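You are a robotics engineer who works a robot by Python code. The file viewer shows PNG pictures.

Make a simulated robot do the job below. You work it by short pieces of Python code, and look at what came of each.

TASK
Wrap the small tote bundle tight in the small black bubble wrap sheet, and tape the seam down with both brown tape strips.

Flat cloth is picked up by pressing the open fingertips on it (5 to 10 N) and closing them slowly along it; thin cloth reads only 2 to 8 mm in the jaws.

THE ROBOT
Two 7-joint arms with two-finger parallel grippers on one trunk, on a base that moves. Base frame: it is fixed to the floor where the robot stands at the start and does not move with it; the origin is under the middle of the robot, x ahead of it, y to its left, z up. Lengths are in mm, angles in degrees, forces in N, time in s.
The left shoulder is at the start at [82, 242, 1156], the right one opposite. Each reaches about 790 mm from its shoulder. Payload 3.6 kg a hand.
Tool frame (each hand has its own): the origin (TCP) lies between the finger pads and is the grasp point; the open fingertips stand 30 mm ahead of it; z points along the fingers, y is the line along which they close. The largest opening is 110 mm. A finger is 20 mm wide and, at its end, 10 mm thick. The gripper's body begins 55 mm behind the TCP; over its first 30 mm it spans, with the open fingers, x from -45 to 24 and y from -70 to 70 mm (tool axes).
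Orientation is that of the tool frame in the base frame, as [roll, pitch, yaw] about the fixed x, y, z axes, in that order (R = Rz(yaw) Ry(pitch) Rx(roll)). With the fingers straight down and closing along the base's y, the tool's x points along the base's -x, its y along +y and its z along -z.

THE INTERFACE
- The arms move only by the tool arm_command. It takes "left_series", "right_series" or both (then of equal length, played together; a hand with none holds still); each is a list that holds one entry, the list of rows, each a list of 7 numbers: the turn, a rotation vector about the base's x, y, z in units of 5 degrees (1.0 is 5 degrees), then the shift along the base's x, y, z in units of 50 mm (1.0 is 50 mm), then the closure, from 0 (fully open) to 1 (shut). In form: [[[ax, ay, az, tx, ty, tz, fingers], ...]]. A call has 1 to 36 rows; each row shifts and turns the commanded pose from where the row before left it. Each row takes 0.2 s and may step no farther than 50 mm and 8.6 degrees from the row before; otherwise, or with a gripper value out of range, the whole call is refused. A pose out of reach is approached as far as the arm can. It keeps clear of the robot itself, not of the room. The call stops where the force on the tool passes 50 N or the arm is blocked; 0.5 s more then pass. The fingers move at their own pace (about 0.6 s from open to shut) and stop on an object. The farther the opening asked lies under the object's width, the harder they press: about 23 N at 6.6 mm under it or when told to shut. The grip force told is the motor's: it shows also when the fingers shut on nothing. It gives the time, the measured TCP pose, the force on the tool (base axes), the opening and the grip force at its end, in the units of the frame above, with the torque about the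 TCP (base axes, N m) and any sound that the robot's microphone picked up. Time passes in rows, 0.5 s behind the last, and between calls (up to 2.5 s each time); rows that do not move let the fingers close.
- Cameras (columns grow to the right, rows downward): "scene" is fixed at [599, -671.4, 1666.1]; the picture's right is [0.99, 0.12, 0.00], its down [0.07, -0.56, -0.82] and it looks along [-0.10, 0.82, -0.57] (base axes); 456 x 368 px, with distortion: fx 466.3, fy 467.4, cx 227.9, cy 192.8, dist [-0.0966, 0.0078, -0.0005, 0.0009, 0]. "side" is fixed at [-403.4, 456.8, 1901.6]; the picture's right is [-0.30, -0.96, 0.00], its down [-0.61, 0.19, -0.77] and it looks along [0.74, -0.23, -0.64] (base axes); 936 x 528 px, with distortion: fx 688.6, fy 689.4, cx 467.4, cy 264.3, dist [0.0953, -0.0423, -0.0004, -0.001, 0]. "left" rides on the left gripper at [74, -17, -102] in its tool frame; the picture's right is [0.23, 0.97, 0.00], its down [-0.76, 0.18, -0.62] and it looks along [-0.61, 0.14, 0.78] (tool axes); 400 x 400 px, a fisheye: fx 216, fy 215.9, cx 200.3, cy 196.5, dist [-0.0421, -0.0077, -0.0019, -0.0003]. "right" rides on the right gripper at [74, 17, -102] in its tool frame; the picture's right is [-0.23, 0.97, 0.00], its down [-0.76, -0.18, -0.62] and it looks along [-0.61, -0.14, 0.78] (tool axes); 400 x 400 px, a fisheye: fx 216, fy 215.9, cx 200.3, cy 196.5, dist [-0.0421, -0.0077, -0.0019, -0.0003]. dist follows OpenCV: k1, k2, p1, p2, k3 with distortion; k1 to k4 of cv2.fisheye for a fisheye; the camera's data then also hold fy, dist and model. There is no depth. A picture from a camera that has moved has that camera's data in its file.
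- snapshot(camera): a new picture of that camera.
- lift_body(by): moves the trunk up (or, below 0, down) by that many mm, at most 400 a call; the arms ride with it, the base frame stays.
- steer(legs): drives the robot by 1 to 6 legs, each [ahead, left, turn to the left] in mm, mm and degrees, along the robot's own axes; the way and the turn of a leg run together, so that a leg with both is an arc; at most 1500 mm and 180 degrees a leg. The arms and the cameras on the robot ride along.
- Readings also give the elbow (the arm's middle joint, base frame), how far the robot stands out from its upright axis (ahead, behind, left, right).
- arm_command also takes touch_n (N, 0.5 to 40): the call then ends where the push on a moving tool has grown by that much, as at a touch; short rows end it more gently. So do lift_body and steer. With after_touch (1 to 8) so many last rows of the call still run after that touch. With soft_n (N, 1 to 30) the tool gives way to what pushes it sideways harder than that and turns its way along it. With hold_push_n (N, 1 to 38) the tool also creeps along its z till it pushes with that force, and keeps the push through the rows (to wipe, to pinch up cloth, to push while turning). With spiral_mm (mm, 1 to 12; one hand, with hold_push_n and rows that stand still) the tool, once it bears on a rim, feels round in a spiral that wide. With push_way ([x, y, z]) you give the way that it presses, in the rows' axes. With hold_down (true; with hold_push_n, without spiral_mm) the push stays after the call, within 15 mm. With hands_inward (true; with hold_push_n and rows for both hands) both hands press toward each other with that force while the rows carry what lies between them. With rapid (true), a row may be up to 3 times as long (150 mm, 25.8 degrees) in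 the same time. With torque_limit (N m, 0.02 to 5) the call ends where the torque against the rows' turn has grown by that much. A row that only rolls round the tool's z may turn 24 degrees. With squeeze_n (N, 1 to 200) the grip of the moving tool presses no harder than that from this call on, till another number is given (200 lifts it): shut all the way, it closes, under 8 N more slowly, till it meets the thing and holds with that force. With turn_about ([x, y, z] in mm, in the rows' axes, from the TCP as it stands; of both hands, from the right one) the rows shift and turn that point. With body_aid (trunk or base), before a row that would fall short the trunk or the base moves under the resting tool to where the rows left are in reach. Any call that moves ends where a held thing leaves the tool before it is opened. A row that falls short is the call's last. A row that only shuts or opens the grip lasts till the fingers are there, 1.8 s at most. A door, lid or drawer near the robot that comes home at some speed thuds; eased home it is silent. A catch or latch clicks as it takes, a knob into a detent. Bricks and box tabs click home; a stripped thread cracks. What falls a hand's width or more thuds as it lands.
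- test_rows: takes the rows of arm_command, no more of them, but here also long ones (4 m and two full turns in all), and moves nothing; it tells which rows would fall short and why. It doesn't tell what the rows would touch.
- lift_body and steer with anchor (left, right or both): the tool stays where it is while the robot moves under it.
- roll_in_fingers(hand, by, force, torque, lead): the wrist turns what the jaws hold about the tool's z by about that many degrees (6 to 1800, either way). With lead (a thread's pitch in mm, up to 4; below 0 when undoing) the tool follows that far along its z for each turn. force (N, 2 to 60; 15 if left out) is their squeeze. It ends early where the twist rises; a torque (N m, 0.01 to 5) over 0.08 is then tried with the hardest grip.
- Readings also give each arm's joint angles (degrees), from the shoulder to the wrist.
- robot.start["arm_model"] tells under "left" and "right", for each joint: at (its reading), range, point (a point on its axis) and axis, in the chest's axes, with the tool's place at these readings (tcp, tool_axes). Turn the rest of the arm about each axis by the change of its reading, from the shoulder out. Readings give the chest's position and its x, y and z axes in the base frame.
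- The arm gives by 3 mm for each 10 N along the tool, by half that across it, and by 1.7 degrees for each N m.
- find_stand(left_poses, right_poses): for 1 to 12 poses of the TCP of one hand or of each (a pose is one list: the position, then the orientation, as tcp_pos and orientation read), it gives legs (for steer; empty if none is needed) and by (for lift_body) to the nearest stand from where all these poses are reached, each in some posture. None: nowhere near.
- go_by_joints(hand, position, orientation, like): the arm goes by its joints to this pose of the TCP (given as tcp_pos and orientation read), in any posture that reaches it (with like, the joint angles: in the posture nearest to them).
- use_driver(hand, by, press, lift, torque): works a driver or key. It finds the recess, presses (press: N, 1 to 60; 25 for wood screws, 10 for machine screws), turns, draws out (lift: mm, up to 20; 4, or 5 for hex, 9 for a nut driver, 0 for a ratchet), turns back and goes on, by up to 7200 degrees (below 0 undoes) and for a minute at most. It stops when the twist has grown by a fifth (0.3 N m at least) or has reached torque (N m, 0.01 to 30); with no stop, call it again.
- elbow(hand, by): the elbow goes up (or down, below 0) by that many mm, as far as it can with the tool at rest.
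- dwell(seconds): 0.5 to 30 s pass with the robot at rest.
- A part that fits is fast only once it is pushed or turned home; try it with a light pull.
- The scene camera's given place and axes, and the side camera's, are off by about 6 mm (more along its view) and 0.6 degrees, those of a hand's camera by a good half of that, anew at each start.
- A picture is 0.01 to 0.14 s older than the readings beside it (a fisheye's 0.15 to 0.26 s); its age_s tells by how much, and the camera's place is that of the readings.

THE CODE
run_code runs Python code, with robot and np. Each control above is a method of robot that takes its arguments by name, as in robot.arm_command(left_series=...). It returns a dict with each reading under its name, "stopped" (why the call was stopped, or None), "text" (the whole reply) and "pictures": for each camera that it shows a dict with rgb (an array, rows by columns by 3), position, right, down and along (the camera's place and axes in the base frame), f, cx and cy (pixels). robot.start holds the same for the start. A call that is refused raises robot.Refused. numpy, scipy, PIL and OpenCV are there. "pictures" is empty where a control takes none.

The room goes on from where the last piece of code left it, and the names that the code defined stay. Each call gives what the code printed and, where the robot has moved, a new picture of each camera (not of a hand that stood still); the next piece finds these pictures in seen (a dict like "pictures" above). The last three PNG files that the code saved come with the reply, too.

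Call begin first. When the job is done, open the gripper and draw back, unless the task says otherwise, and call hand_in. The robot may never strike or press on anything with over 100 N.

Request:
begin()

```text
The code runs in /workdir/runs/start0.
time: 0.0
left_tcp_pos: [330.6, 455.6, 1167.3]
left_orientation: [-180.0, -0.1, -180.0]
left_force: [-0.3, -0.2, -0.2]
left_moment: [0.01, 0.0, 0.03]
left_grip_width: 110.1
left_gripper_force: 0.0
left_joint angles: [29.1, 132.6, -12.0, 112.0, 163.7, -103.4, 40.7]
left_elbow: [41.9, 479.1, 1360.8]
right_tcp_pos: [522.6, -372.6, 1141.3]
right_orientation: [-179.9, 0.1, 180.0]
right_force: [0.4, -0.2, 0.2]
right_moment: [-0.01, -0.01, 0.0]
right_grip_width: 110.1
right_gripper_force: 0.0
right_joint angles: [107.8, -21.4, 68.5, 82.0, 20.9, 153.5, 52.1]
right_elbow: [377.6, -152.7, 1208.4]
trunk travel left (down, up): [-273.0, 491.0]
robot x, y, heading: [0.8, -0.4, -0.0]
stands out: [582.0, 271.0, 546.0, 442.0]
chest position: [63.2, -0.1, 1159.3]
chest axes: [[0.9848, 0.0, -0.1737], [0.0, 1.0, -0.0001], [0.1737, 0.0001, 0.9848]]
at 0 s; pictures: scene, right, left, side
```

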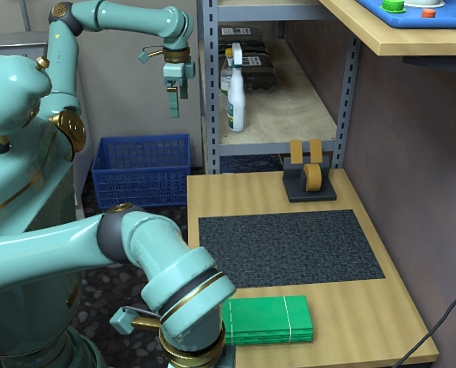

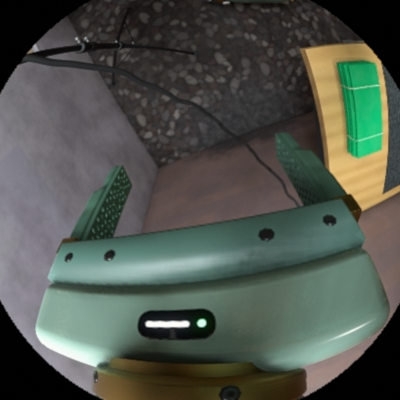

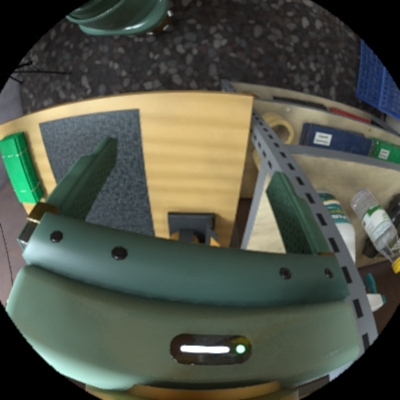

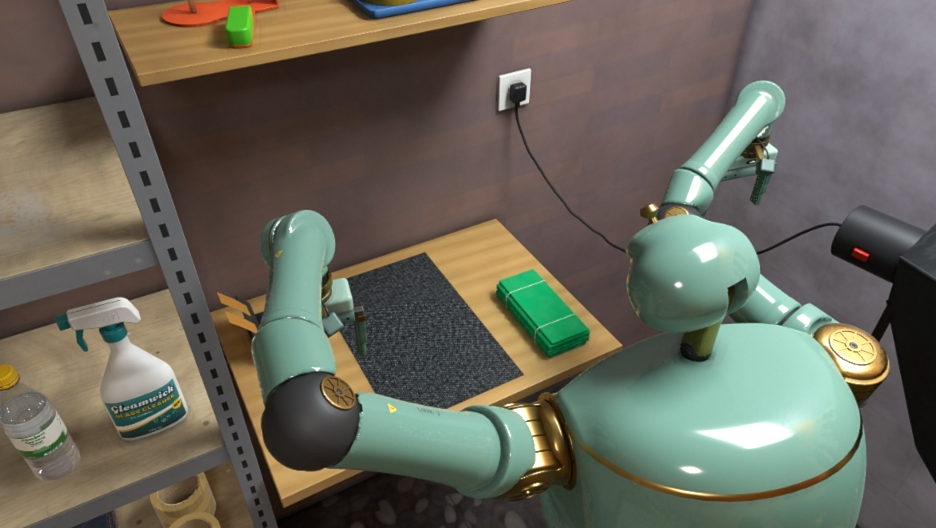

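```python
import numpy as np, cv2
from PIL import Image
print(robot.start.keys())
for k,v in robot.start['pictures'].items():
    print(k,{a:b for a,b in v.items() if a!='rgb'})
print(robot.start['arm_model'])
def save(img,name,crop=None,s=3):
    if crop: img=img[crop[1]:crop[3],crop[0]:crop[2]]
    Image.fromarray(cv2.resize(np.ascontiguousarray(img),None,fx=s,fy=s,interpolation=cv2.INTER_CUBIC)).save(name)
P=robot.start['pictures']
save(P['scene']['rgb'],'a.png',(170,120,456,368),4)
save(P['side']['rgb'],'b.png',(190,190,650,520),3)
save(P['left']['rgb'],'c.png',None,3)
```

```text
dict_keys(['stopped', 'text', 'time', 'left_tcp_pos', 'left_orientation', 'left_force', 'left_moment', 'left_grip_width', 'left_gripper_force', 'left_joint angles', 'left_elbow', 'right_tcp_pos', 'right_orientation', 'right_force', 'right_moment', 'right_grip_width', 'right_gripper_force', 'right_joint angles', 'right_elbow', 'trunk travel left (down, up)', 'robot x, y, heading', 'stands out', 'chest position', 'chest axes', 'pictures', 'arm_model'])
scene {'position': array([ 599. , -671.4, 1666.1]), 'right': array([0.9924, 0.1229, 0.    ]), 'down': array([ 0.0696, -0.5621, -0.8241]), 'along': array([-0.1013,  0.8179, -0.5664]), 'f': 466.3, 'cx': 227.9, 'cy': 192.8, 'fy': 467.4, 'dist': array([-0.0966,  0.0078, -0.0005,  0.0009,  0.    ]), 'model': 'radial', 'age_s': 0.064}
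right {'position': array([ 448.9, -354.3, 1241. ]), 'right': array([ 2.282e-01,  9.736e-01, -7.000e-04]), 'down': array([ 0.7607, -0.1778,  0.6242]), 'along': array([ 0.6077, -0.1431, -0.7813]), 'f': 216.0, 'cx': 200.3, 'cy': 196.5, 'fy': 215.9, 'dist': array([-0.0421, -0.0077, -0.0019, -0.0003]), 'model': 'fisheye', 'age_s': 0.201}
left {'position': array([ 257. ,  437.8, 1268.2]), 'right': array([-0.2279,  0.9737,  0.0019]), 'down': array([0.761 , 0.177 , 0.6242]), 'along': array([ 0.6074,  0.1438, -0.7814]), 'f': 216.0, 'cx': 200.3, 'cy': 196.5, 'fy': 215.9, 'dist': array([-0.0421, -0.0077, -0.0019, -0.0003]), 'model': 'fisheye', 'age_s': 0.157}
side {'position': array([-403.4,  456.8, 1901.6]), 'right': array([-0.2958, -0.9553,  0.    ]), 'down': array([-0.6089,  0.1885, -0.7705]), 'along': array([ 0.736 , -0.2279, -0.6374]), 'f': 688.6, 'cx': 467.4, 'cy': 264.3, 'fy': 689.4, 'dist': array([ 0.0953, -0.0423, -0.0004, -0.001 ,  0.    ]), 'model': 'radial', 'age_s': 0.054}
{'left': {'at': [29.13, 132.59, -12.03, 112.02, 163.68, -103.37, 40.7], 'range': [[-66.0, 170.0], [-23.0, 147.0], [-147.0, 147.0], [2.0, 144.0], [-164.0, 164.0], [-164.0, 164.0], [-172.0, 172.0]], 'point': [[19.4, 173.5, 0.2], [19.4, 241.6, 0.2], [-11.5, 310.5, 55.5], [-56.4, 475.3, 194.6], [35.6, 483.4, 223.2], [228.4, 455.0, 242.0], [238.0, 455.0, 187.8]], 'axis': [[0.0, -1.0, -0.0001], [0.8733, 0.0, 0.4872], [0.3297, -0.7361, -0.5911], [0.1687, 0.662, -0.7302], [-0.9847, 0.1452, -0.0959], [-0.6431, -0.6565, 0.3943], [-0.1739, 0.0, 0.9848]], 'slides': [False, False, False, False, False, False, False], 'tcp': [261.5, 455.0, 54.9], 'tool_axes': [[-0.9848, 0.0001, -0.1739], [0.0001, 1.0, 0.0], [0.1739, 0.0, -0.9848]]}, 'right': {'at': [107.81, -21.36, 68.48, 82.05, 20.86, 153.55, 52.15], 'range': [[-66.0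, 170.0], [-23.0, 147.0], [-147.0, 147.0], [2.0, 144.0], [-164.0, 164.0], [-164.0, 164.0], [-172.0, 172.0]], 'point': [[19.4, -173.8, 0.2], [19.4, -241.9, 0.2], [102.4, -207.8, 26.9], [302.1, -153.5, 102.4], [357.4, -213.9, 153.8], [422.2, -372.1, 249.3], [431.8, -372.2, 195.2]], 'axis': [[0.0, -1.0, -0.0001], [0.3064, 0.0001, -0.9519], [0.8865, 0.3643, 0.2853], [0.4122, -0.3414, -0.8447], [0.3309, -0.8077, 0.488], [0.7607, -0.5321, -0.3717], [0.1755, -0.0014, -0.9845]], 'slides': [False, False, False, False, False, False, False], 'tcp': [455.5, -372.4, 62.3], 'tool_axes': [[-0.9845, 0.0001, -0.1755], [0.0003, 1.0, -0.0014], [0.1755, -0.0014, -0.9845]]}}
at 0 s; pictures: a.png, b.png, c.png
```

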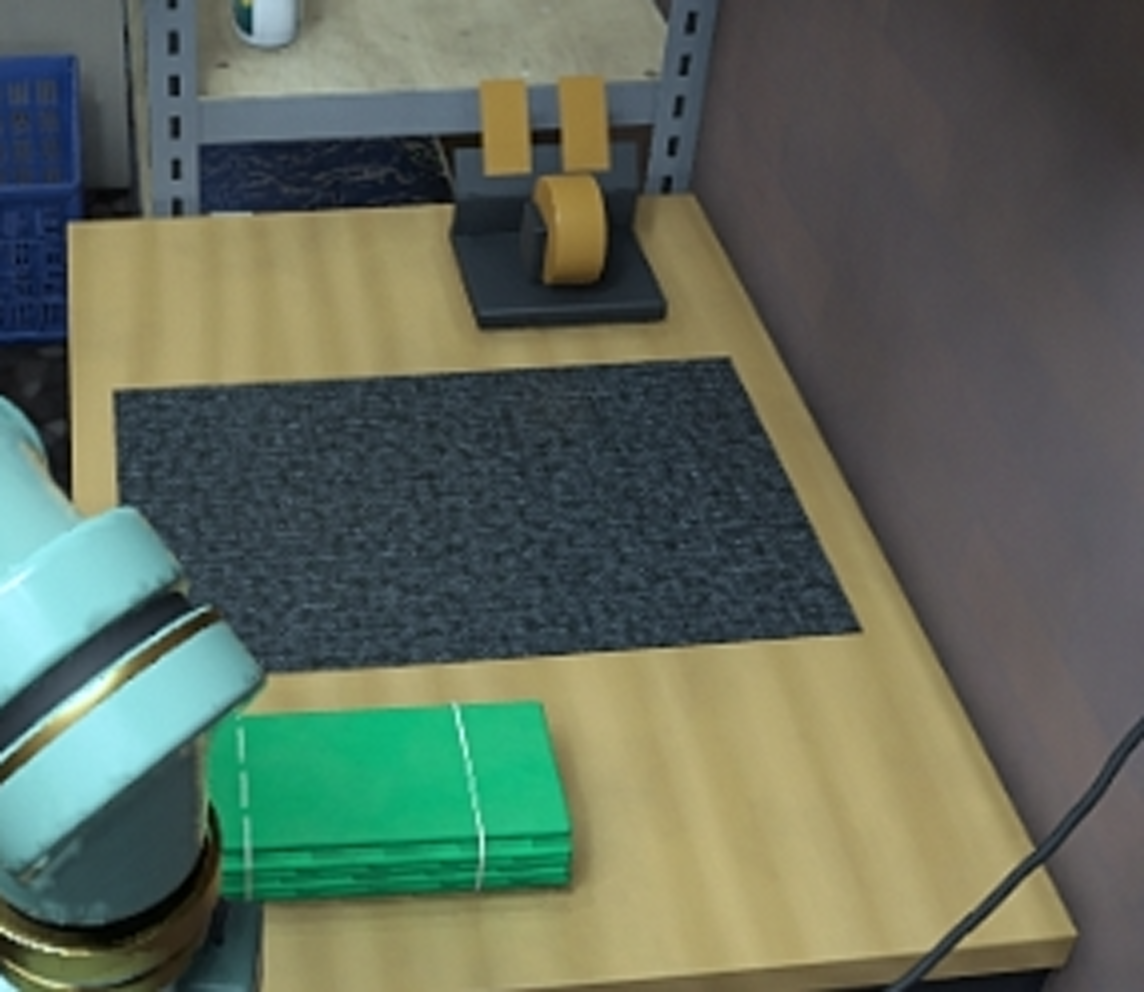

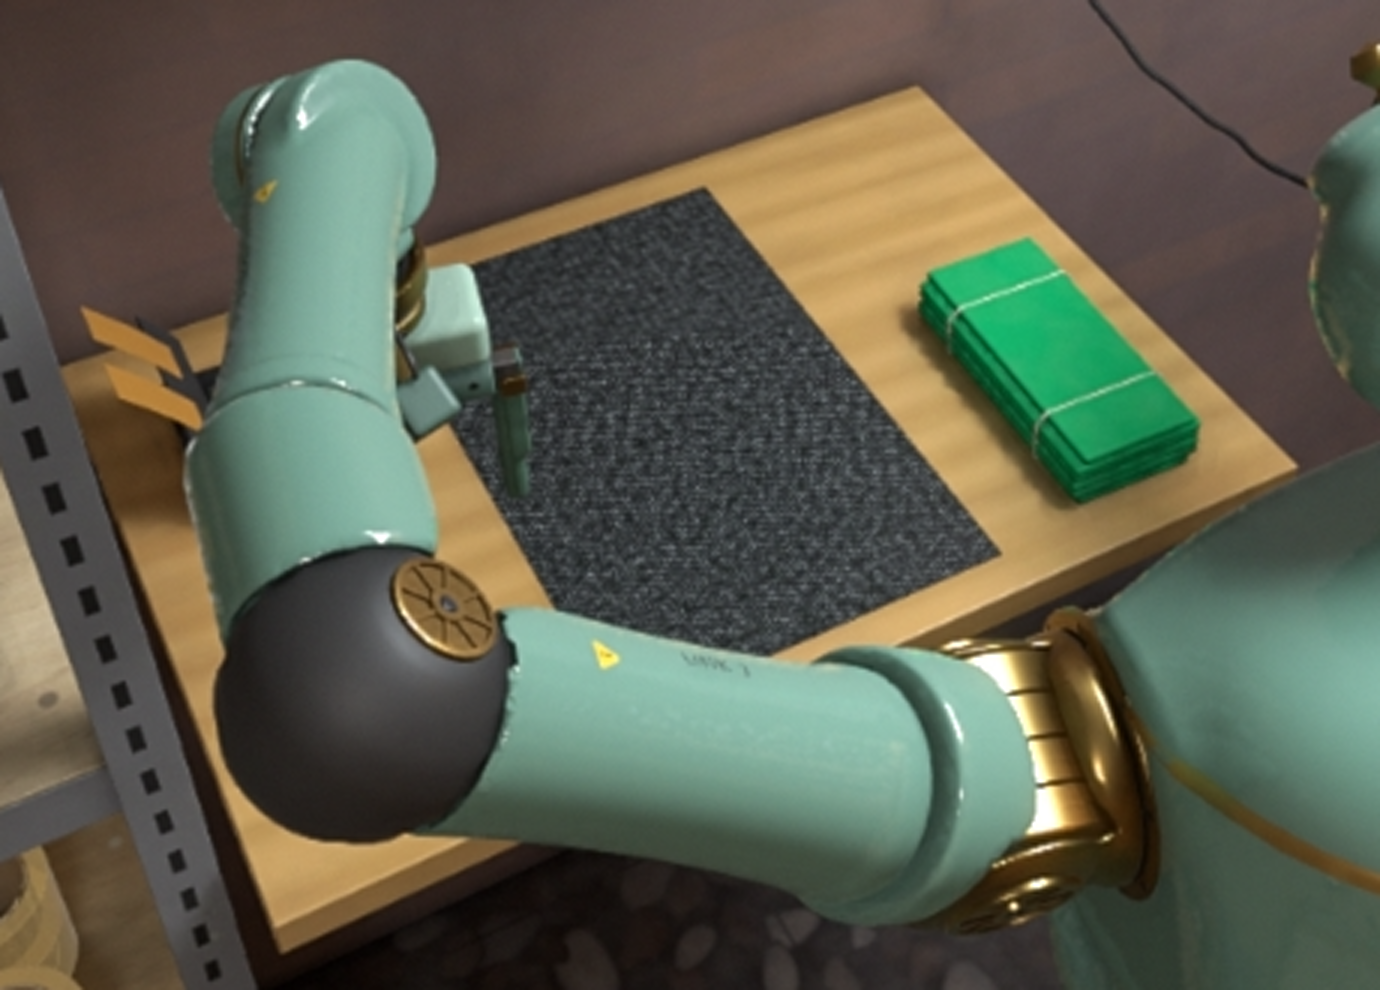

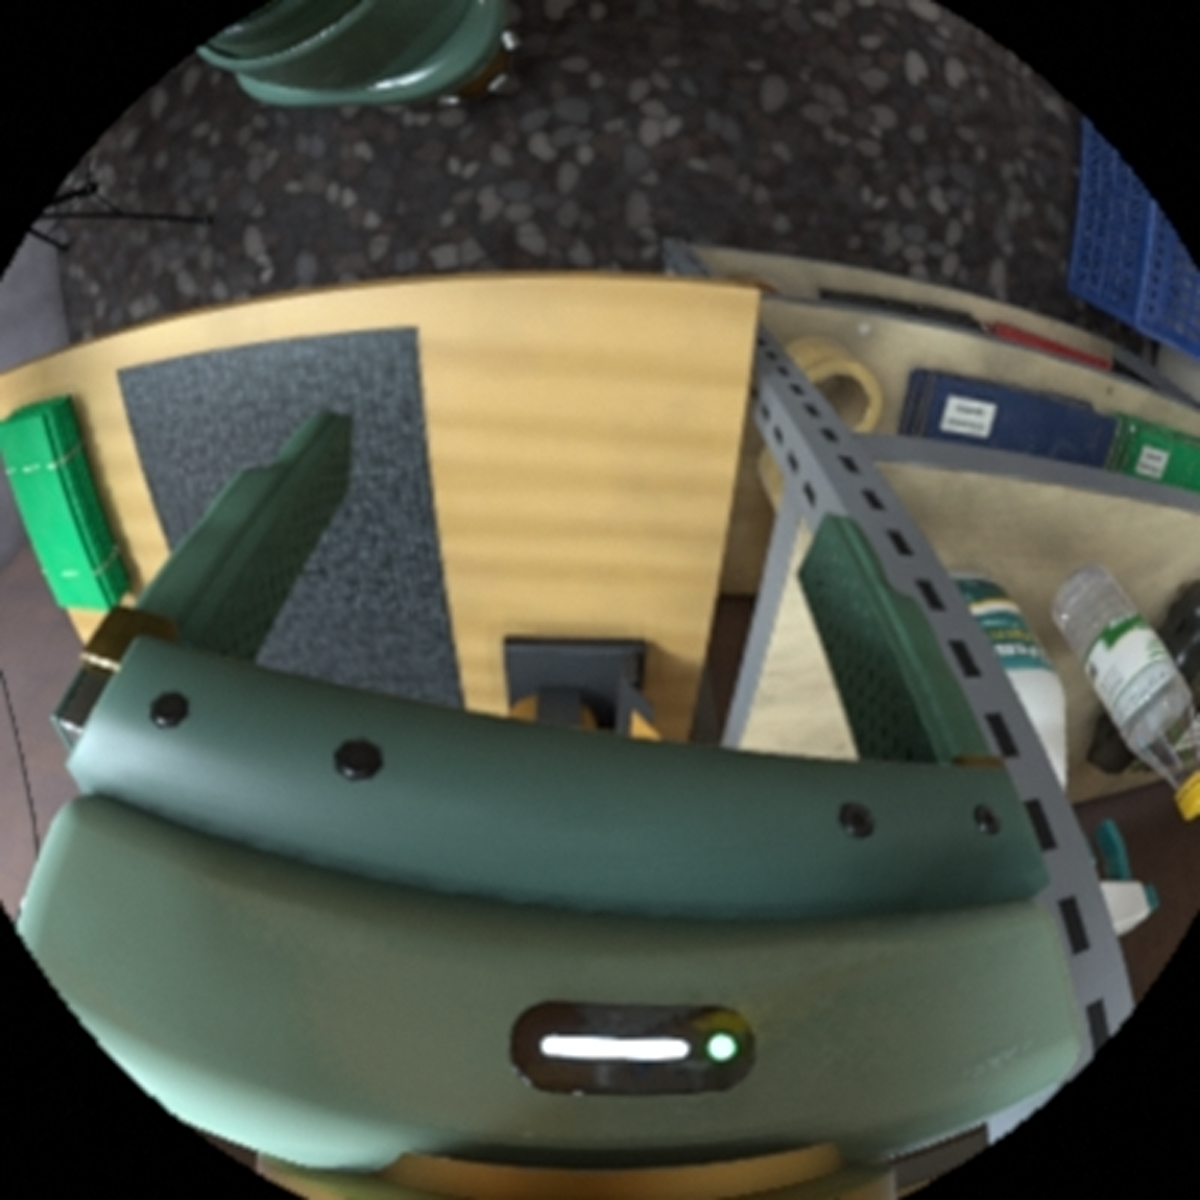

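```python
from scipy.spatial.transform import Rotation as Rot
def ray(c,u,v):
    K=np.array([[c['f'],0,c['cx']],[0,c['fy'],c['cy']],[0,0,1.]])
    p=np.array([[[u,v]]],float)
    if c['model']=='fisheye': n=cv2.fisheye.undistortPoints(p,K,np.array(c['dist'],float))[0,0]
    else: n=cv2.undistortPoints(p,K,np.array(c['dist'],float))[0,0]
    d=n[0]*c['right']+n[1]*c['down']+c['along']
    return np.array(c['position'],float),d/np.linalg.norm(d)
def proj(c,X):
    X=np.atleast_2d(np.array(X,float))-c['position']
    Y=np.stack([X@c['right'],X@c['down'],X@c['along']],1)
    K=np.array([[c['f'],0,c['cx']],[0,c['fy'],c['cy']],[0,0,1.]])
    if c['model']=='fisheye':
        r=np.hypot(Y[:,0],Y[:,1]); th=np.arctan2(r,Y[:,2]); k=c['dist']
        td=th*(1+k[0]*th**2+k[1]*th**4+k[2]*th**6+k[3]*th**8)
        return np.stack([c['f']*td*Y[:,0]/r+c['cx'],c['fy']*td*Y[:,1]/r+c['cy']],1)
    return cv2.projectPoints(Y[:,None,:],np.zeros(3),np.zeros(3),K,np.array(c['dist'],float))[0][:,0]
def onz(c,u,v,z):
    o,d=ray(c,u,v); return o+d*(z-o[2])/d[2]
def tri(*obs):
    A=np.zeros((3,3));b=np.zeros(3);L=[]
    for c,u,v in obs:
        o,d=ray(c,u,v);M=np.eye(3)-np.outer(d,d);A+=M;b+=M@o;L.append((o,M))
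    X=np.linalg.solve(A,b)
    return X.round(1),[round(float(np.linalg.norm(M@(X-o))),1) for o,M in L]
def up(px,py,crop,s): return (crop[0]+(px+.5)/s-.5,crop[1]+(py+.5)/s-.5)
sc=lambda x,y:(P['scene'],*up(x,y,(170,120),4))
sd=lambda x,y:(P['side'],*up(x,y,(190,190),3))
lf=lambda x,y:(P['left'],*up(x,y,(0,0),3))
print('sheet far right',tri(sc(862,631),sd(706,186)))
print('sheet near right',tri(sd(1000,552),lf(118,372)))
print('sheet near left',tri(sc(114,391),lf(417,326)))
print('table far right',tri(sc(1075,934),sd(918,86)))
print('table near left',tri(sc(68,223),sd(279,925),lf(759,290)))
print('bundle far right top',tri(sc(570,829),sd(1030,238)))
print('bundle far left top',tri(sc(541,702),sd(929,273)))
print('tape1 tip near',tri(sc(480,80),sd(118,398)))
print('tape1 tip far',tri(sc(526,79),sd(105,365)))
print('tape2 tip near',tri(sc(557,77),sd(93,340)))
print('tape2 tip far',tri(sc(604,76),sd(80,307)))
print('tape2 base far',tri(sc(610,169),sd(171,346)))
print('tape2 base near',tri(sc(564,171),sd(183,378)))
print('tape1 base far',tri(sc(531,173),sd(195,402)))
```

```text
sheet far right (array([876.1, 170.4, 863.9]), [3.7, 3.7])
sheet near right (array([441. ,  79.6, 861.1]), [0.5, 0.5])
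sheet near left (array([385.8, 347.3, 868.8]), [3.0, 3.0])
table far right (array([958.4, -39.6, 860.6]), [2.7, 2.7])
table near left (array([310.6, 557.2, 865.4]), [5.8, 5.3, 4.2])
bundle far right top (array([691.2, -34.7, 905.4]), [3.0, 3.0])
bundle far left top (array([676.6,  51.1, 905.5]), [3.7, 3.7])
tape1 tip near (array([627.9, 608.5, 988.2]), [5.3, 5.3])
tape1 tip far (array([662.9, 615.3, 987.4]), [5.7, 5.7])
tape2 tip near (array([687.1, 621.1, 988.4]), [5.0, 5.0])
tape2 tip far (array([723.4, 628.1, 988. ]), [5.1, 5.1])
tape2 base far (array([731.8, 581.6, 932.7]), [5.3, 5.3])
tape2 base near (array([696.9, 575.8, 932.2]), [4.8, 4.8])
tape1 base far (array([671.6, 569.9, 931.9]), [5.0, 5.0])
at 0 s; pictures: none, as the robot has not moved
```

```python
TH=np.radians(11.7)
U=np.array([np.cos(TH),np.sin(TH),0]);V=np.array([-np.sin(TH),np.cos(TH),0]);Z=np.array([0,0,1.])
def W(u,v,z): return u*U+v*V+z*Z
def T(X): X=np.array(X,float); return np.array([X@U,X@V,X[2]]).round(1)
def ortho(c,z,name=None,ur=(380,980),vr=(-260,520),s=1.5,grid=50):
    # picture: up = +u, left = +v
    us=np.arange(ur[1],ur[0],-1/s);vs=np.arange(vr[1],vr[0],-1/s)
    vv,uu=np.meshgrid(vs,us)
    X=uu.reshape(-1,1)*U+vv.reshape(-1,1)*V+z*Z
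    p=proj(c,X).astype(np.float32).reshape(*uu.shape,2)
    im=cv2.remap(np.ascontiguousarray(c['rgb']),p[...,0],p[...,1],cv2.INTER_CUBIC)
    if grid:
        ov=im.copy()
        for u in range(int(np.ceil(ur[0]/grid))*grid,int(ur[1]),grid):
            y=int(round((ur[1]-u)*s));cv2.line(ov,(0,y),(im.shape[1],y),(255,255,255),1);cv2.putText(im,str(u),(2,y-2),0,.45,(255,255,0),1);cv2.putText(ov,str(u),(2,y-2),0,.45,(255,255,0),1)
        for v in range(int(np.ceil(vr[0]/grid))*grid,int(vr[1]),grid):
            x=int(round((vr[1]-v)*s));cv2.line(ov,(x,0),(x,im.shape[0]),(255,255,255),1);cv2.putText(im,str(v),(x+2,12),0,.45,(255,255,0),1);cv2.putText(ov,str(v),(x+2,12),0,.45,(255,255,0),1)
        im=cv2.addWeighted(im,.75,ov,.25,0)
    if name: Image.fromarray(im).save(name)
    return im
ortho(P['scene'],863,'a.png');ortho(P['side'],863,'b.png');ortho(P['side'],905,'c.png');
for X in [[876.1, 170.4, 863.9],[441. ,  79.6, 861.1],[385.8, 347.3, 868.8],[691.2, -34.7, 905.4],[676.6,  51.1, 905.5],[627.9, 608.5, 988.2],[662.9, 615.3, 987.4],[687.1, 621.1, 988.4],[723.4, 628.1, 988. ],[731.8, 581.6, 932.7],[696.9, 575.8, 932.2]]: print(T(X))
```

```text
[892.5 -10.8 863.9]
[448.  -11.5 861.1]
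[448.2 261.8 868.8]
[ 669.8 -174.1  905.4]
[672.9 -87.2 905.5]
[738.3 468.5 988.2]
[773.9 468.1 987.4]
[798.8 468.9 988.4]
[835.7 468.4 988. ]
[834.5 421.1 932.7]
[799.2 422.5 932.2]
at 0 s; pictures: a.png, b.png, c.png
```

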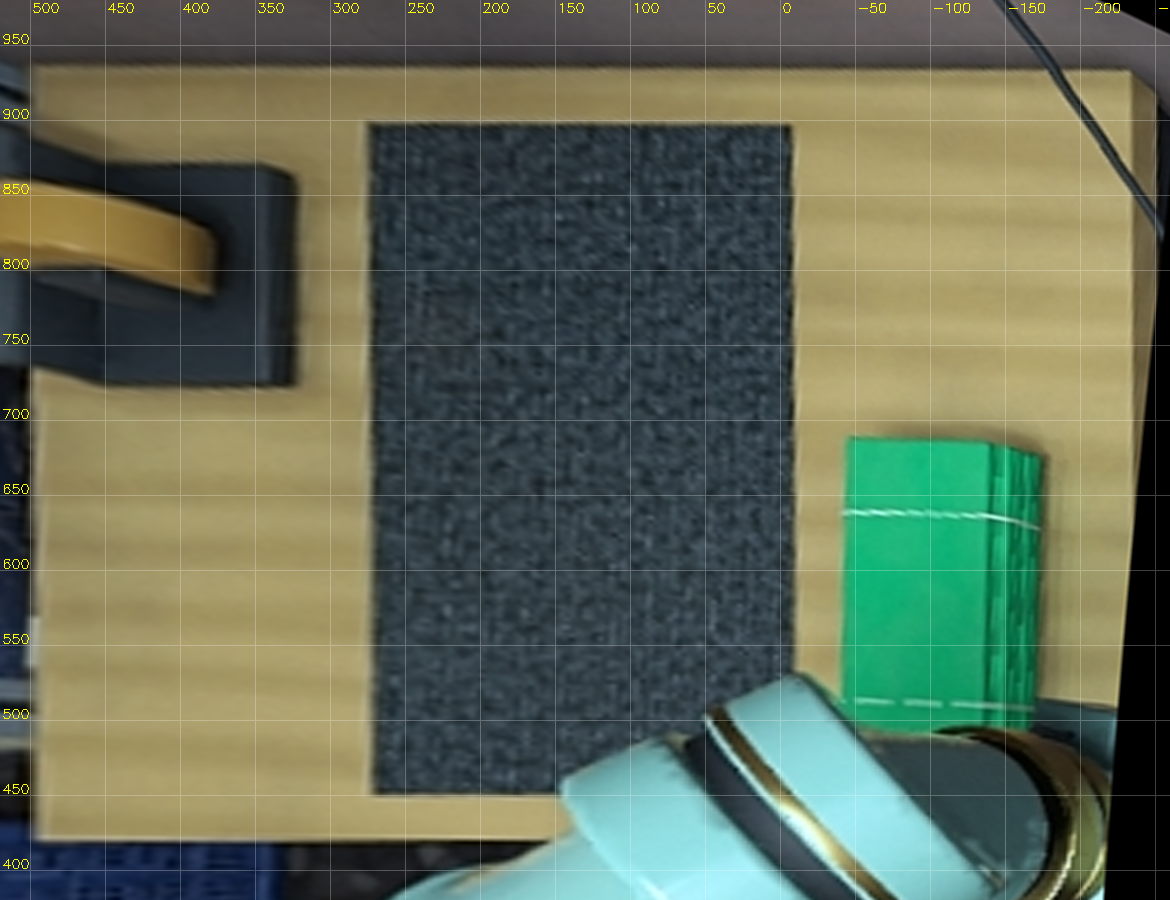

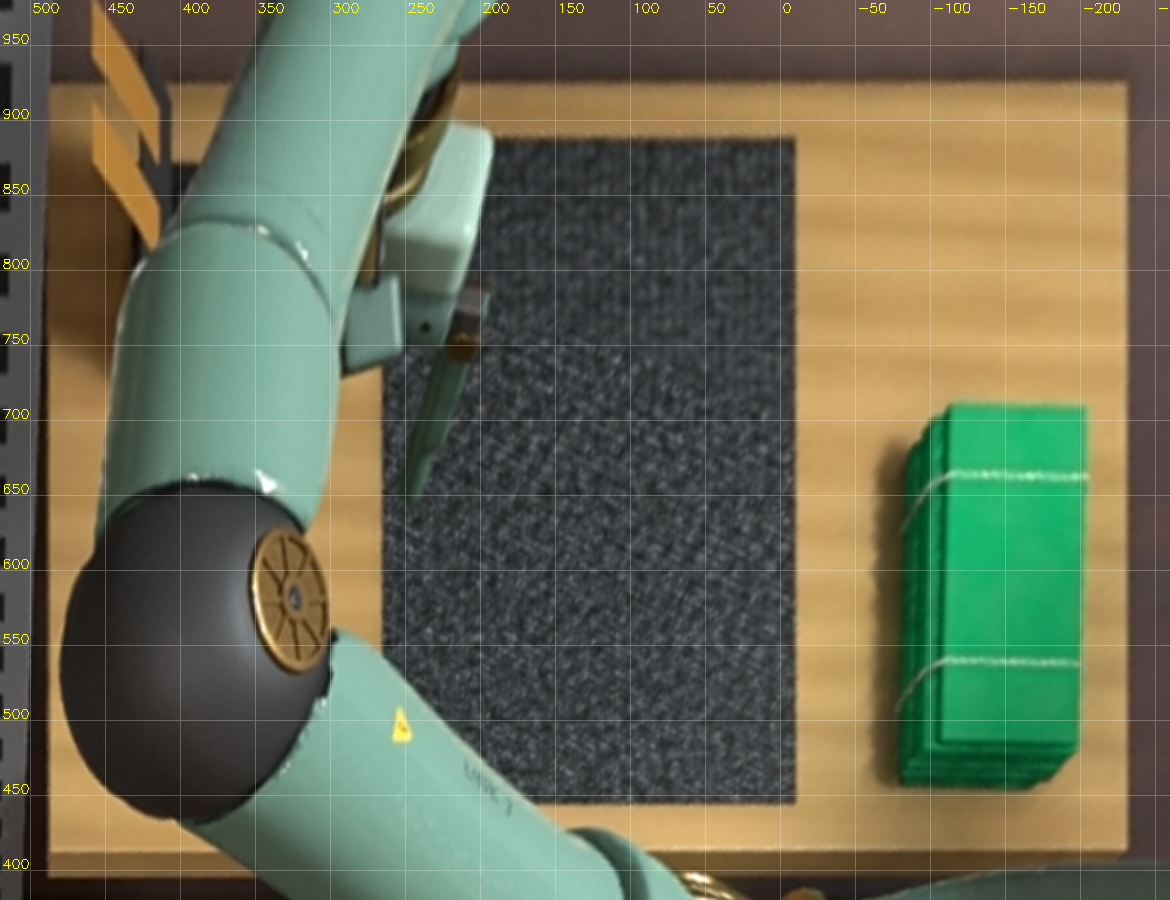

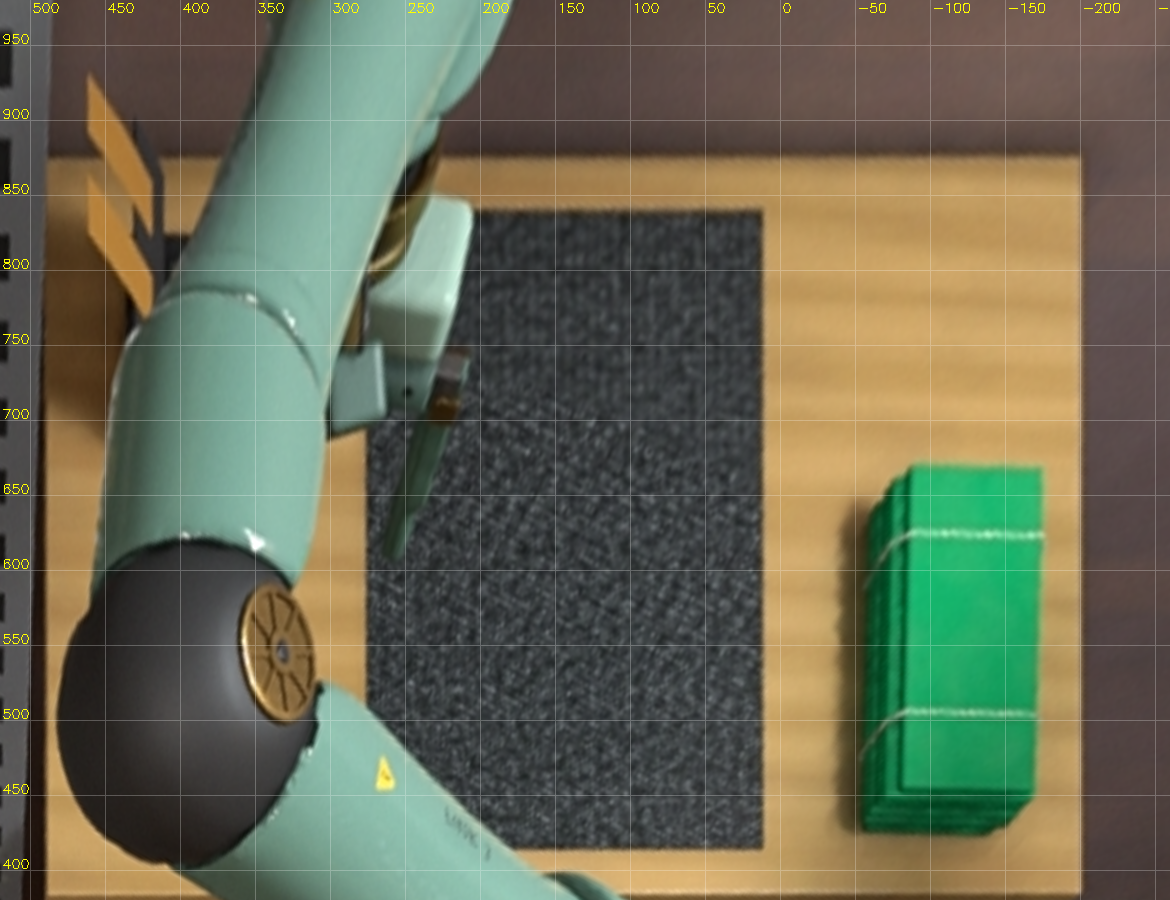

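```python
save(P['scene']['rgb'],'a.png',(150,0,456,210),4)
save(P['side']['rgb'],'b.png',(0,0,600,528),2)
def Rdown(yaw):  # fingers down; yaw 0: tool x = -u (camera toward robot), y = +v
    a=np.radians(yaw)+TH
    return Rot.from_euler('z',a).as_matrix()@np.diag([-1,1,-1.])
def rpy(R): return Rot.from_matrix(R).as_euler('xyz',degrees=True).round(2).tolist()
def pose(p,R): return list(np.round(p,1))+rpy(R)
L=[pose(W(870,200,893),Rdown(0)),pose(W(470,200,893),Rdown(0)),pose(W(815,460,990),Rdown(0))]
Rr=[pose(W(870,60,893),Rdown(0)),pose(W(470,60,893),Rdown(0)),pose(W(563,-127,893),Rdown(0))]
r=robot.find_stand(left_poses=[[float(x) for x in p] for p in L],right_poses=[[float(x) for x in p] for p in Rr]);print(r['text'])
```

```text
legs: None
by: None
at 0 s; pictures: scene, side, a.png, b.png
```

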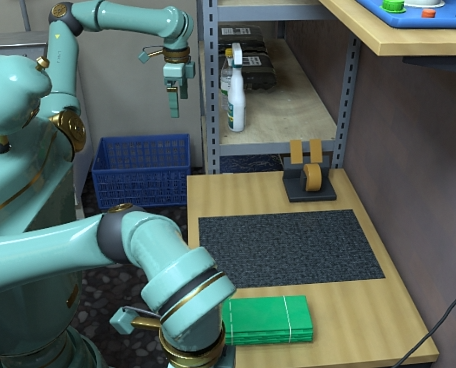

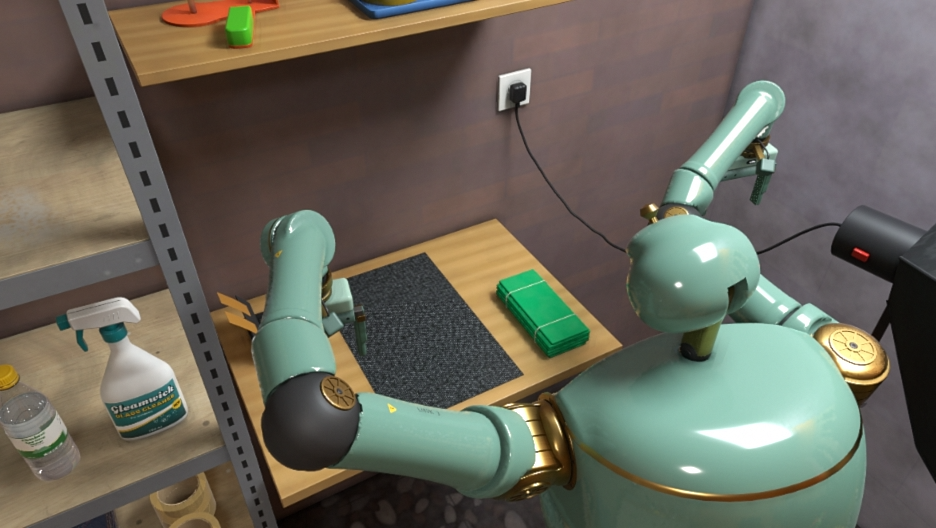

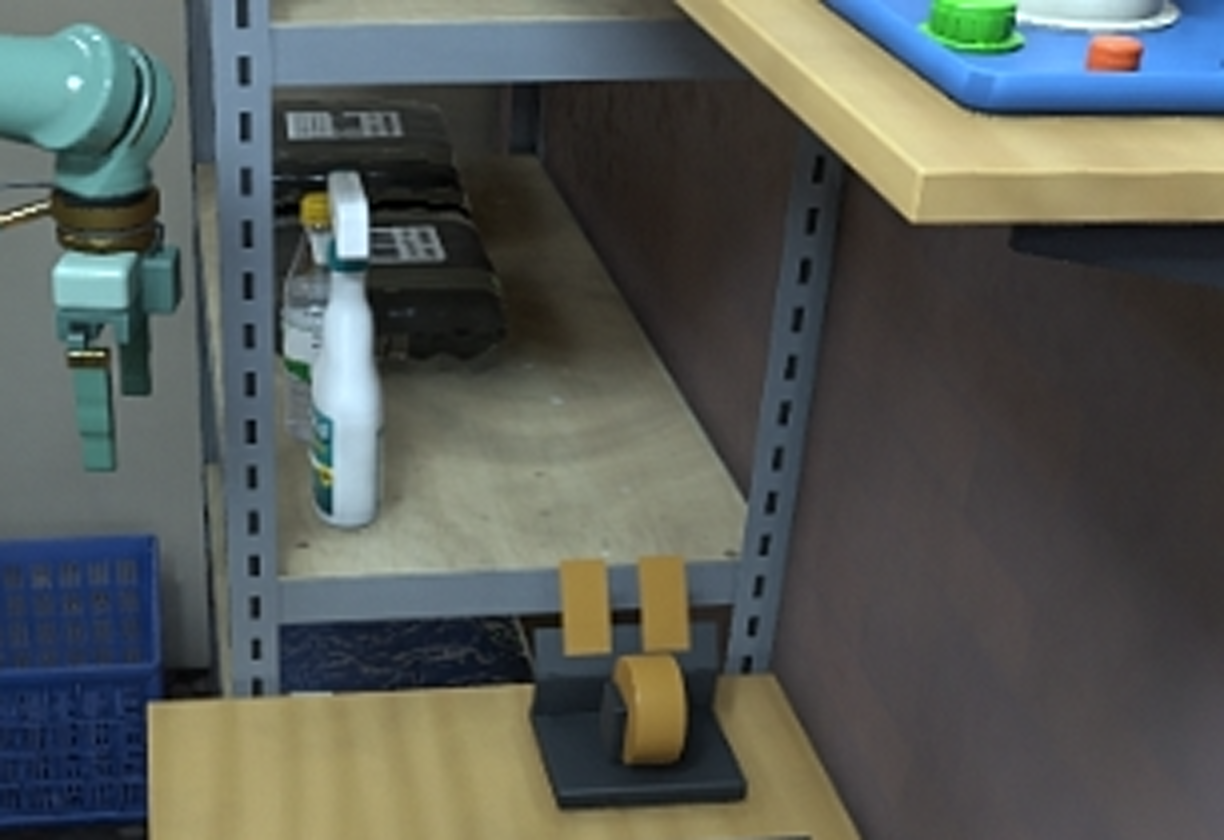

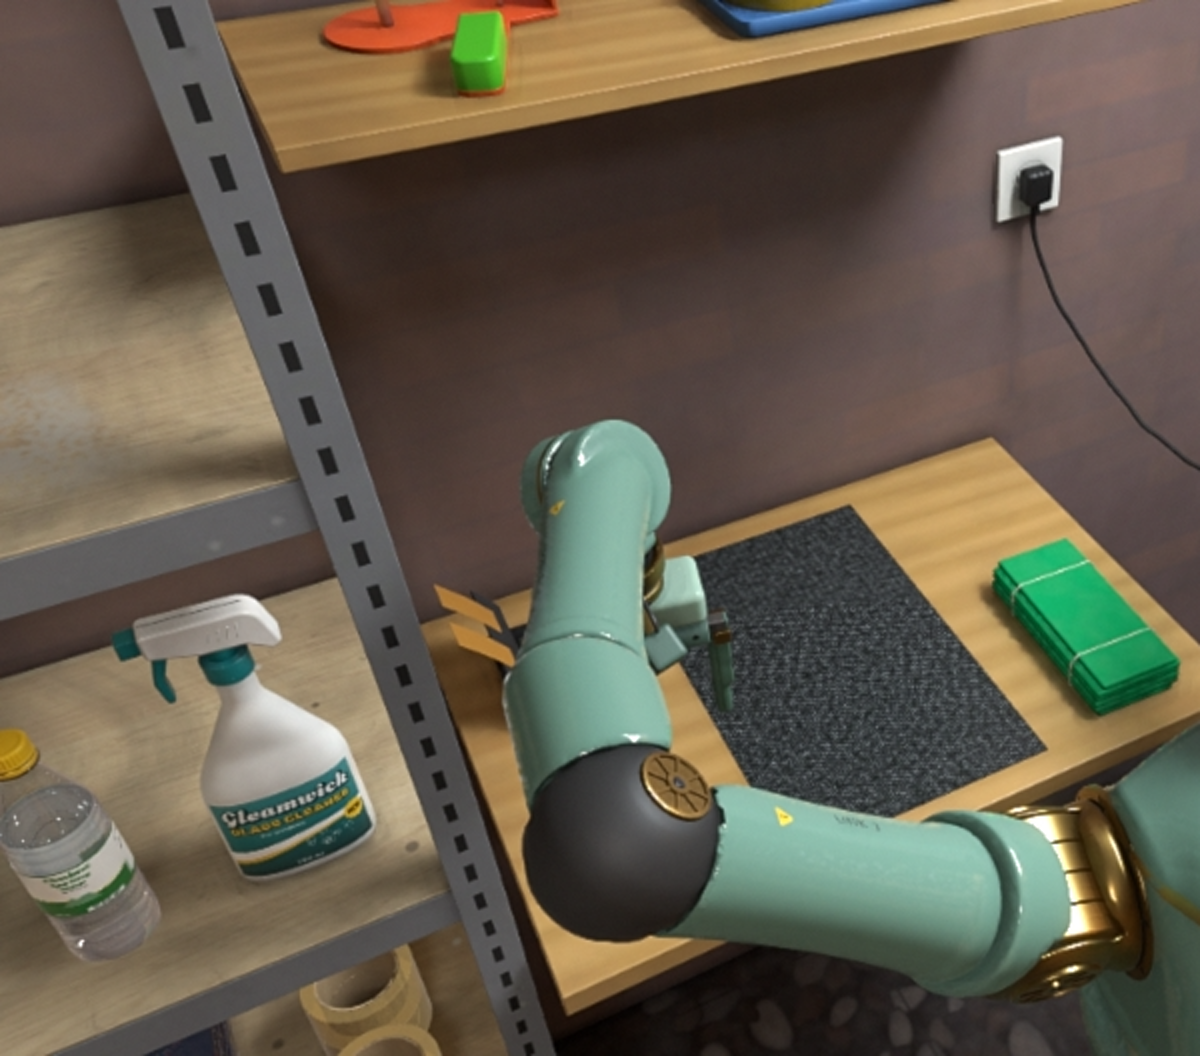

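```python
def Tray(c,u,v):
    o,d=ray(c,u,v);return np.array([o@U,o@V,o[2]]),np.array([d@U,d@V,d[2]])
o1,d1=Tray(P['scene'],*up(918,222,(150,0),4));o2,d2=Tray(P['side'],*up(283,172,(0,0),2))
t=np.linalg.solve(np.array([[d1[0],-d2[0]],[d1[2],-d2[2]]]),[o2[0]-o1[0],o2[2]-o1[2]])
print('shelf front lower edge',o1+t[0]*d1,o2+t[1]*d2)
# rack
for px in [(280,578),(740,560),(275,25),(275,85),(740,80),(225,690),(278,690),(730,675),(772,675)]:
    o,d=Tray(P['scene'],*up(*px,(150,0),4));print(px,(o+d*(510-o[1])/d[1]).round())
def fs(L=None,R=None):
    kw={}
    if L: kw['left_poses']=[[float(x) for x in p] for p in L]
    if R: kw['right_poses']=[[float(x) for x in p] for p in R]
    r=robot.find_stand(**kw);return r['text'].replace('\n',' | ')
print(fs(L=[pose(W(870,200,893),Rdown(0))]))
print(fs(L=[pose(W(870,200,893),Rdown(0))],R=[pose(W(870,60,893),Rdown(0))]))
print(fs(L=[pose(W(800,200,893),Rdown(0))],R=[pose(W(800,60,893),Rdown(0))]))
print(fs(L=[pose(W(470,200,893),Rdown(0))],R=[pose(W(470,60,893),Rdown(0))]))
print(fs(L=[pose(W(470,200,893),Rdown(0)),pose(W(750,200,893),Rdown(0))],R=[pose(W(470,60,893),Rdown(0)),pose(W(750,60,893),Rdown(0))]))
print(fs(L=[pose(W(815,460,990),Rdown(0))]))
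print(fs(R=[pose(W(563,-127,893),Rdown(0))]))
```

```text
shelf front lower edge [ 691.35086832 -211.54376101 1478.18250978] [ 691.35086832  485.40493315 1478.18250978]
(280, 578) [529. 510. 964.]
(740, 560) [898. 510. 965.]
(275, 25) [ 529.  510. 1382.]
(275, 85) [ 529.  510. 1343.]
(740, 80) [ 852.  510. 1342.]
(225, 690) [483. 510. 863.]
(278, 690) [526. 510. 861.]
(730, 675) [904. 510. 857.]
(772, 675) [940. 510. 855.]
legs: [[300.0, -75.0, 0.0]] | by: 0.0
legs: [[300.0, 225.0, 0.0], [0.0, 0.0, 15.0]] | by: 100.0
legs: [[225.0, 300.0, 0.0]] | by: 0.0
legs: [[75.0, 75.0, 0.0]] | by: 0.0
legs: [[75.0, 225.0, 0.0]] | by: -200.0
legs: [[225.0, 150.0, 0.0]] | by: 0.0
legs: [[75.0, 0.0, 0.0]] | by: 0.0
at 0 s; pictures: scene, side
```

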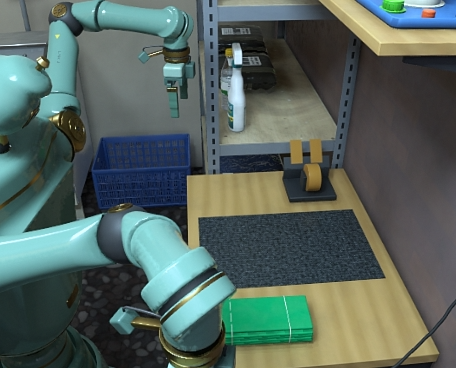

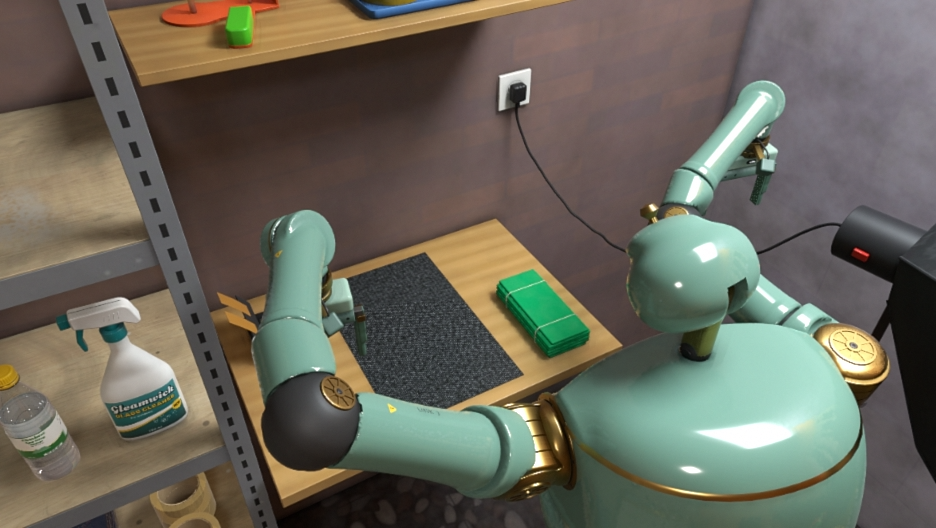

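```python
S=dict(robot.start)
GR={'left':0.,'right':0.}
def upd(r):
    for k,v in r.items():
        if k not in('pictures',): S[k]=v
    return r
def cur(h): return np.array(S[h+'_tcp_pos'],float),Rot.from_euler('xyz',S[h+'_orientation'],degrees=True).as_matrix()
RT=Rot.from_euler('z',TH).as_matrix()
def show(r=None):
    if r is not None and r.get('stopped'): print('STOPPED:',r['stopped'])
    if r is not None:
        for k in r:
            if 'sound' in k or 'heard' in k: print(k,r[k])
    for h in('left','right'):
        p,R=cur(h);Rt=RT.T@R
        print(h[0].upper(),'uvz',T(p),'z',Rt[:,2].round(2),'y',Rt[:,1].round(2),'F',T(S[h+'_force']),'w',S[h+'_grip_width'],'gf',S[h+'_gripper_force'],'elb',T(S[h+'_elbow']).round(),'q',np.round(S[h+'_joint angles']).astype(int))
def mkrows(paths,step=30,ang=6,nmin=1):
    # paths: {hand:[(pos,R,grip),...]} equal number of waypoints
    st={h:cur(h) for h in paths};g={h:GR[h] for h in paths};rows={h:[] for h in paths}
    for i in range(len(next(iter(paths.values())))):
        n=nmin;D={}
        for h in paths:
            w=paths[h][i];p=st[h][0] if w[0] is None else np.array(w[0],float);R=st[h][1] if w[1] is None else w[1]
            gg=w[2] if len(w)>2 and w[2] is not None else g[h]
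            dp=p-st[h][0];rv=np.degrees(Rot.from_matrix(R@st[h][1].T).as_rotvec())
            n=max(n,int(np.ceil(np.linalg.norm(dp)/step-1e-6)),int(np.ceil(np.linalg.norm(rv)/ang-1e-6)));D[h]=(dp,rv,gg,p,R)
        for h in paths:
            dp,rv,gg,p,R=D[h]
            for k in range(n): rows[h].append([float(x) for x in list(rv/n/5)+list(dp/n/50)+[g[h]+(gg-g[h])*(k+1)/n]])
            st[h]=(p,R);g[h]=gg
    return rows
def play(rows,quiet=False,**kw):
    n=len(next(iter(rows.values())))
    for a in range(0,n,36):
        r=upd(robot.arm_command(**{h+'_series':[rows[h][a:a+36]] for h in rows},**kw))
        for h in rows: GR[h]=min(1.,max(0.,rows[h][a:a+36][-1][6]))
        if r['stopped']: break
    if not quiet: show(r)
    return r
def go(left=None,right=None,step=30,ang=6,nmin=1,quiet=False,**kw):
    paths={h:(w if isinstance(w,list) else [w]) for h,w in(('left',left),('right',right)) if w is not None}
    return play(mkrows(paths,step,ang,nmin),quiet,**kw)
def test(left=None,right=None):
    paths={h:(w if isinstance(w,list) else [w]) for h,w in(('left',left),('right',right)) if w is not None}
    rows=mkrows(paths,45,8)
    if len(next(iter(rows.values())))>36: rows=mkrows(paths,150,25)
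    r=robot.test_rows(**{h+'_series':[rows[h]] for h in rows});print(r['text']);return r
def rel(h,d,n=1,g=None,quiet=False,**kw):
    d=W(*d);g=GR[h] if g is None else g
    return play({h:[[0,0,0]+[float(x) for x in d/n/50]+[float(g)]]*n},quiet,**kw)
def RD(yaw): return Rot.from_euler('z',yaw,degrees=True).as_matrix()@np.diag([-1,1,-1.])
show()
test(left=([340,250,1150],RD(0)),right=([380,-250,1150],RD(0)))
```

```text
L uvz [ 416.1  379.1 1167.3] z [-0.  0. -1.] y [ 0.2   0.98 -0.  ] F [-0.3 -0.1 -0.2] w 110.1 gf 0.0 elb [ 138.  461. 1361.] q [  29  133  -12  112  164 -103   41]
R uvz [ 436.2 -470.8 1141.3] z [ 0. -0. -1.] y [ 0.2   0.98 -0.  ] F [ 0.4 -0.3  0.2] w 110.1 gf 0.0 elb [ 339. -226. 1208.] q [108 -21  68  82  21 154  52]
right hand would fall short: row 1, 2, 3, 4, 5 (row 1: joint 2, 6 at its end (1 is at the shoulder); short by 19.0 mm and 0.0 degrees; another posture of the arm reaches the last pose; with body_aid the robot looks for a place from which the rows are in reach)
at 0 s; pictures: scene, side
```

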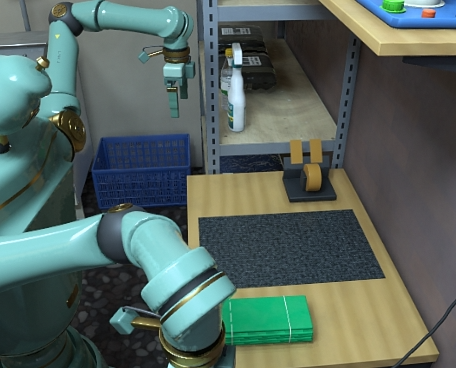

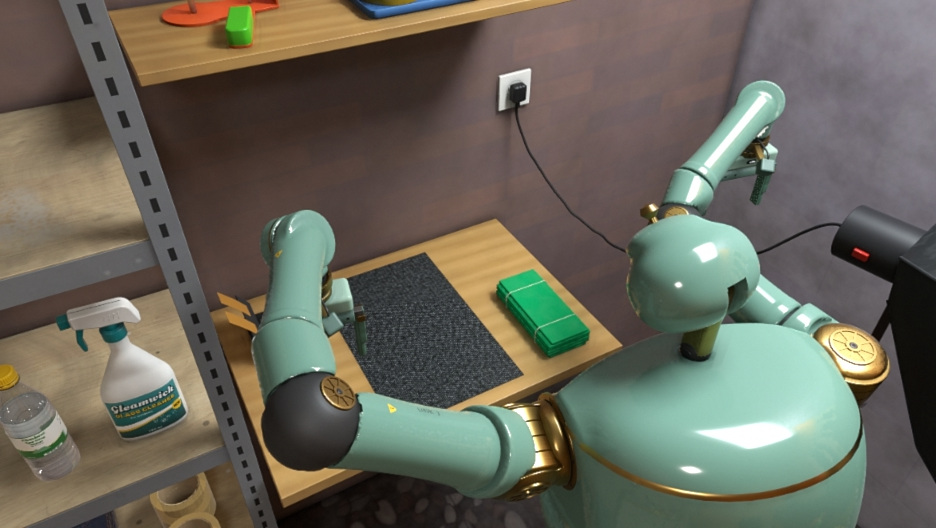

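```python
from scipy.optimize import least_squares
AM=robot.start['arm_model']
def rodr(a,t):
    K=np.array([[0,-a[2],a[1]],[a[2],0,-a[0]],[-a[1],a[0],0]]);return np.eye(3)+np.sin(t)*K+(1-np.cos(t))*K@K
def chest(): return np.array(S['chest position'],float),np.array(S['chest axes'],float).T
_M={h:(np.array(AM[h]['at']),np.array(AM[h]['point']),np.array([np.array(a)/np.linalg.norm(a) for a in AM[h]['axis']]),np.array(AM[h]['tcp']),np.array(AM[h]['tool_axes']),np.array(AM[h]['range'])) for h in AM}
def fk(h,q,ch=None,tr=True):
    at,pt,ax,tcp,ta,rg=_M[h];c,C=ch or chest()
    R=np.eye(3);t=np.zeros(3);pts=[]
    for i in range(7):
        pts.append(R@pt[i]+t)
        Ri=rodr(ax[i],np.radians(q[i]-at[i]));t=R@(pt[i]-Ri@pt[i])+t;R=R@Ri
    return C@(R@tcp+t)+c,C@R@(ta.T if tr else ta),np.array(pts)@C.T+c
for h in AM:
    for tr in(True,False):
        p,R,pts=fk(h,S[h+'_joint angles'],tr=tr);print(h,p.round(1),rpy(R),pts[3].round())
def ik(h,p,R,q0,ch=None,wm=1.,wq=0.):
    rg=_M[h][5];mid=rg.mean(1);hw=(rg[:,1]-rg[:,0])/2;q0=np.clip(np.array(q0,float),rg[:,0]+.6,rg[:,1]-.6)
    def f(q):
        a,B,_=fk(h,q,ch)
        return np.r_[(a-p),300*Rot.from_matrix(B@R.T).as_rotvec(),wm*((q-mid)/hw)**3,wq*(q-q0)]
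    s=least_squares(f,q0,bounds=(rg[:,0]+.5,rg[:,1]-.5),max_nfev=60)
    return s.x,float(np.linalg.norm(s.fun[:6])),float(np.min(np.minimum(s.x-rg[:,0],rg[:,1]-s.x)))
def iks(h,p,R,ch=None,n=16,pr=True):
    rg=_M[h][5];rs=np.random.RandomState(0);out=[]
    for i in range(n):
        q,e,m=ik(h,np.array(p,float),R,rg[:,0]+(rg[:,1]-rg[:,0])*(.1+.8*rs.rand(7)),ch)
        if e<2 and all(np.abs(q-o[0]).max()>15 for o in out): out.append((q,e,m))
    out.sort(key=lambda o:-o[2])
    if pr:
        for q,e,m in out: print(h,q.round().astype(int),'margin',round(m),'elbow',fk(h,q,ch)[2][3].round())
    return out
for yaw in(0,90,-90):
    print(yaw);iks('right',[430,-200,1050],RD(yaw))
    iks('left',[430,200,1050],RD(-yaw))
```

```text
left [ 330.3  454.9 1168. ] [179.99, -0.01, 179.98] [  42.  475. 1361.]
left [ 330.3  454.9 1168. ] [179.99, -20.03, 179.98] [  42.  475. 1361.]
right [ 522.9 -372.1 1141.4] [-179.9, 0.08, -179.82] [ 378. -153. 1208.]
right [ 522.9 -372.1 1141.4] [-179.89, -20.14, -179.85] [ 378. -153. 1208.]
0
right [ 123   48 -102  118 -108  107 -146] margin 26 elbow [ 295. -456. 1242.]
right [ 119   49  -97  118  141 -111  104] margin 23 elbow [ 298. -457. 1228.]
right [ -39  137   56  118  -91   89 -143] margin 10 elbow [ 277. -437. 1305.]
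left [ 123   48 -102  118 -108  107 -146] margin 26 elbow [ 294.  456. 1242.]
left [ 119   49  -97  118  141 -111  104] margin 23 elbow [ 298.  457. 1228.]
left [ -39  137   56  118  -91   89 -144] margin 10 elbow [ 277.  437. 1305.]
90
right [ 115   49  -92  118 -115  115  121] margin 26 elbow [ 302. -458. 1214.]
right [ 117   49  -95  118  141 -113   16] margin 23 elbow [ 300. -458. 1222.]
right [-41 136  59 118 141 -91   0] margin 11 elbow [ 279. -440. 1297.]
right [-39 137  56 118 -92  89 127] margin 10 elbow [ 277. -438. 1304.]
left [ 113   49  -89  118 -117  118  120] margin 26 elbow [ 303.  458. 1206.]
left [ 117   49  -95  118  141 -113   16] margin 23 elbow [ 299.  458. 1222.]
left [-41 136  59 118 141 -91   0] margin 11 elbow [ 279.  440. 1297.]
left [-39 137  56 118 -92  89 126] margin 10 elbow [ 277.  437. 1304.]
-90
right [ 120   49  -97  118 -111  110  -57] margin 26 elbow [ 298. -457. 1229.]
right [-39 137  56 118 -91  89 -53] margin 10 elbow [ 277. -437. 1304.]
right [ 149   38 -134  118  143  -80  171] margin 1 elbow [ 268. -419. 1336.]
left [ 120   49  -97  118 -111  110  -57] margin 26 elbow [ 298.  457. 1229.]
left [-39 137  56 118 -91  89 -54] margin 10 elbow [ 277.  437. 1304.]
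left [ 149   39 -134  118  143  -80  171] margin 1 elbow [ 267.  419. 1336.]
at 0 s; pictures: none, as the robot has not moved
```

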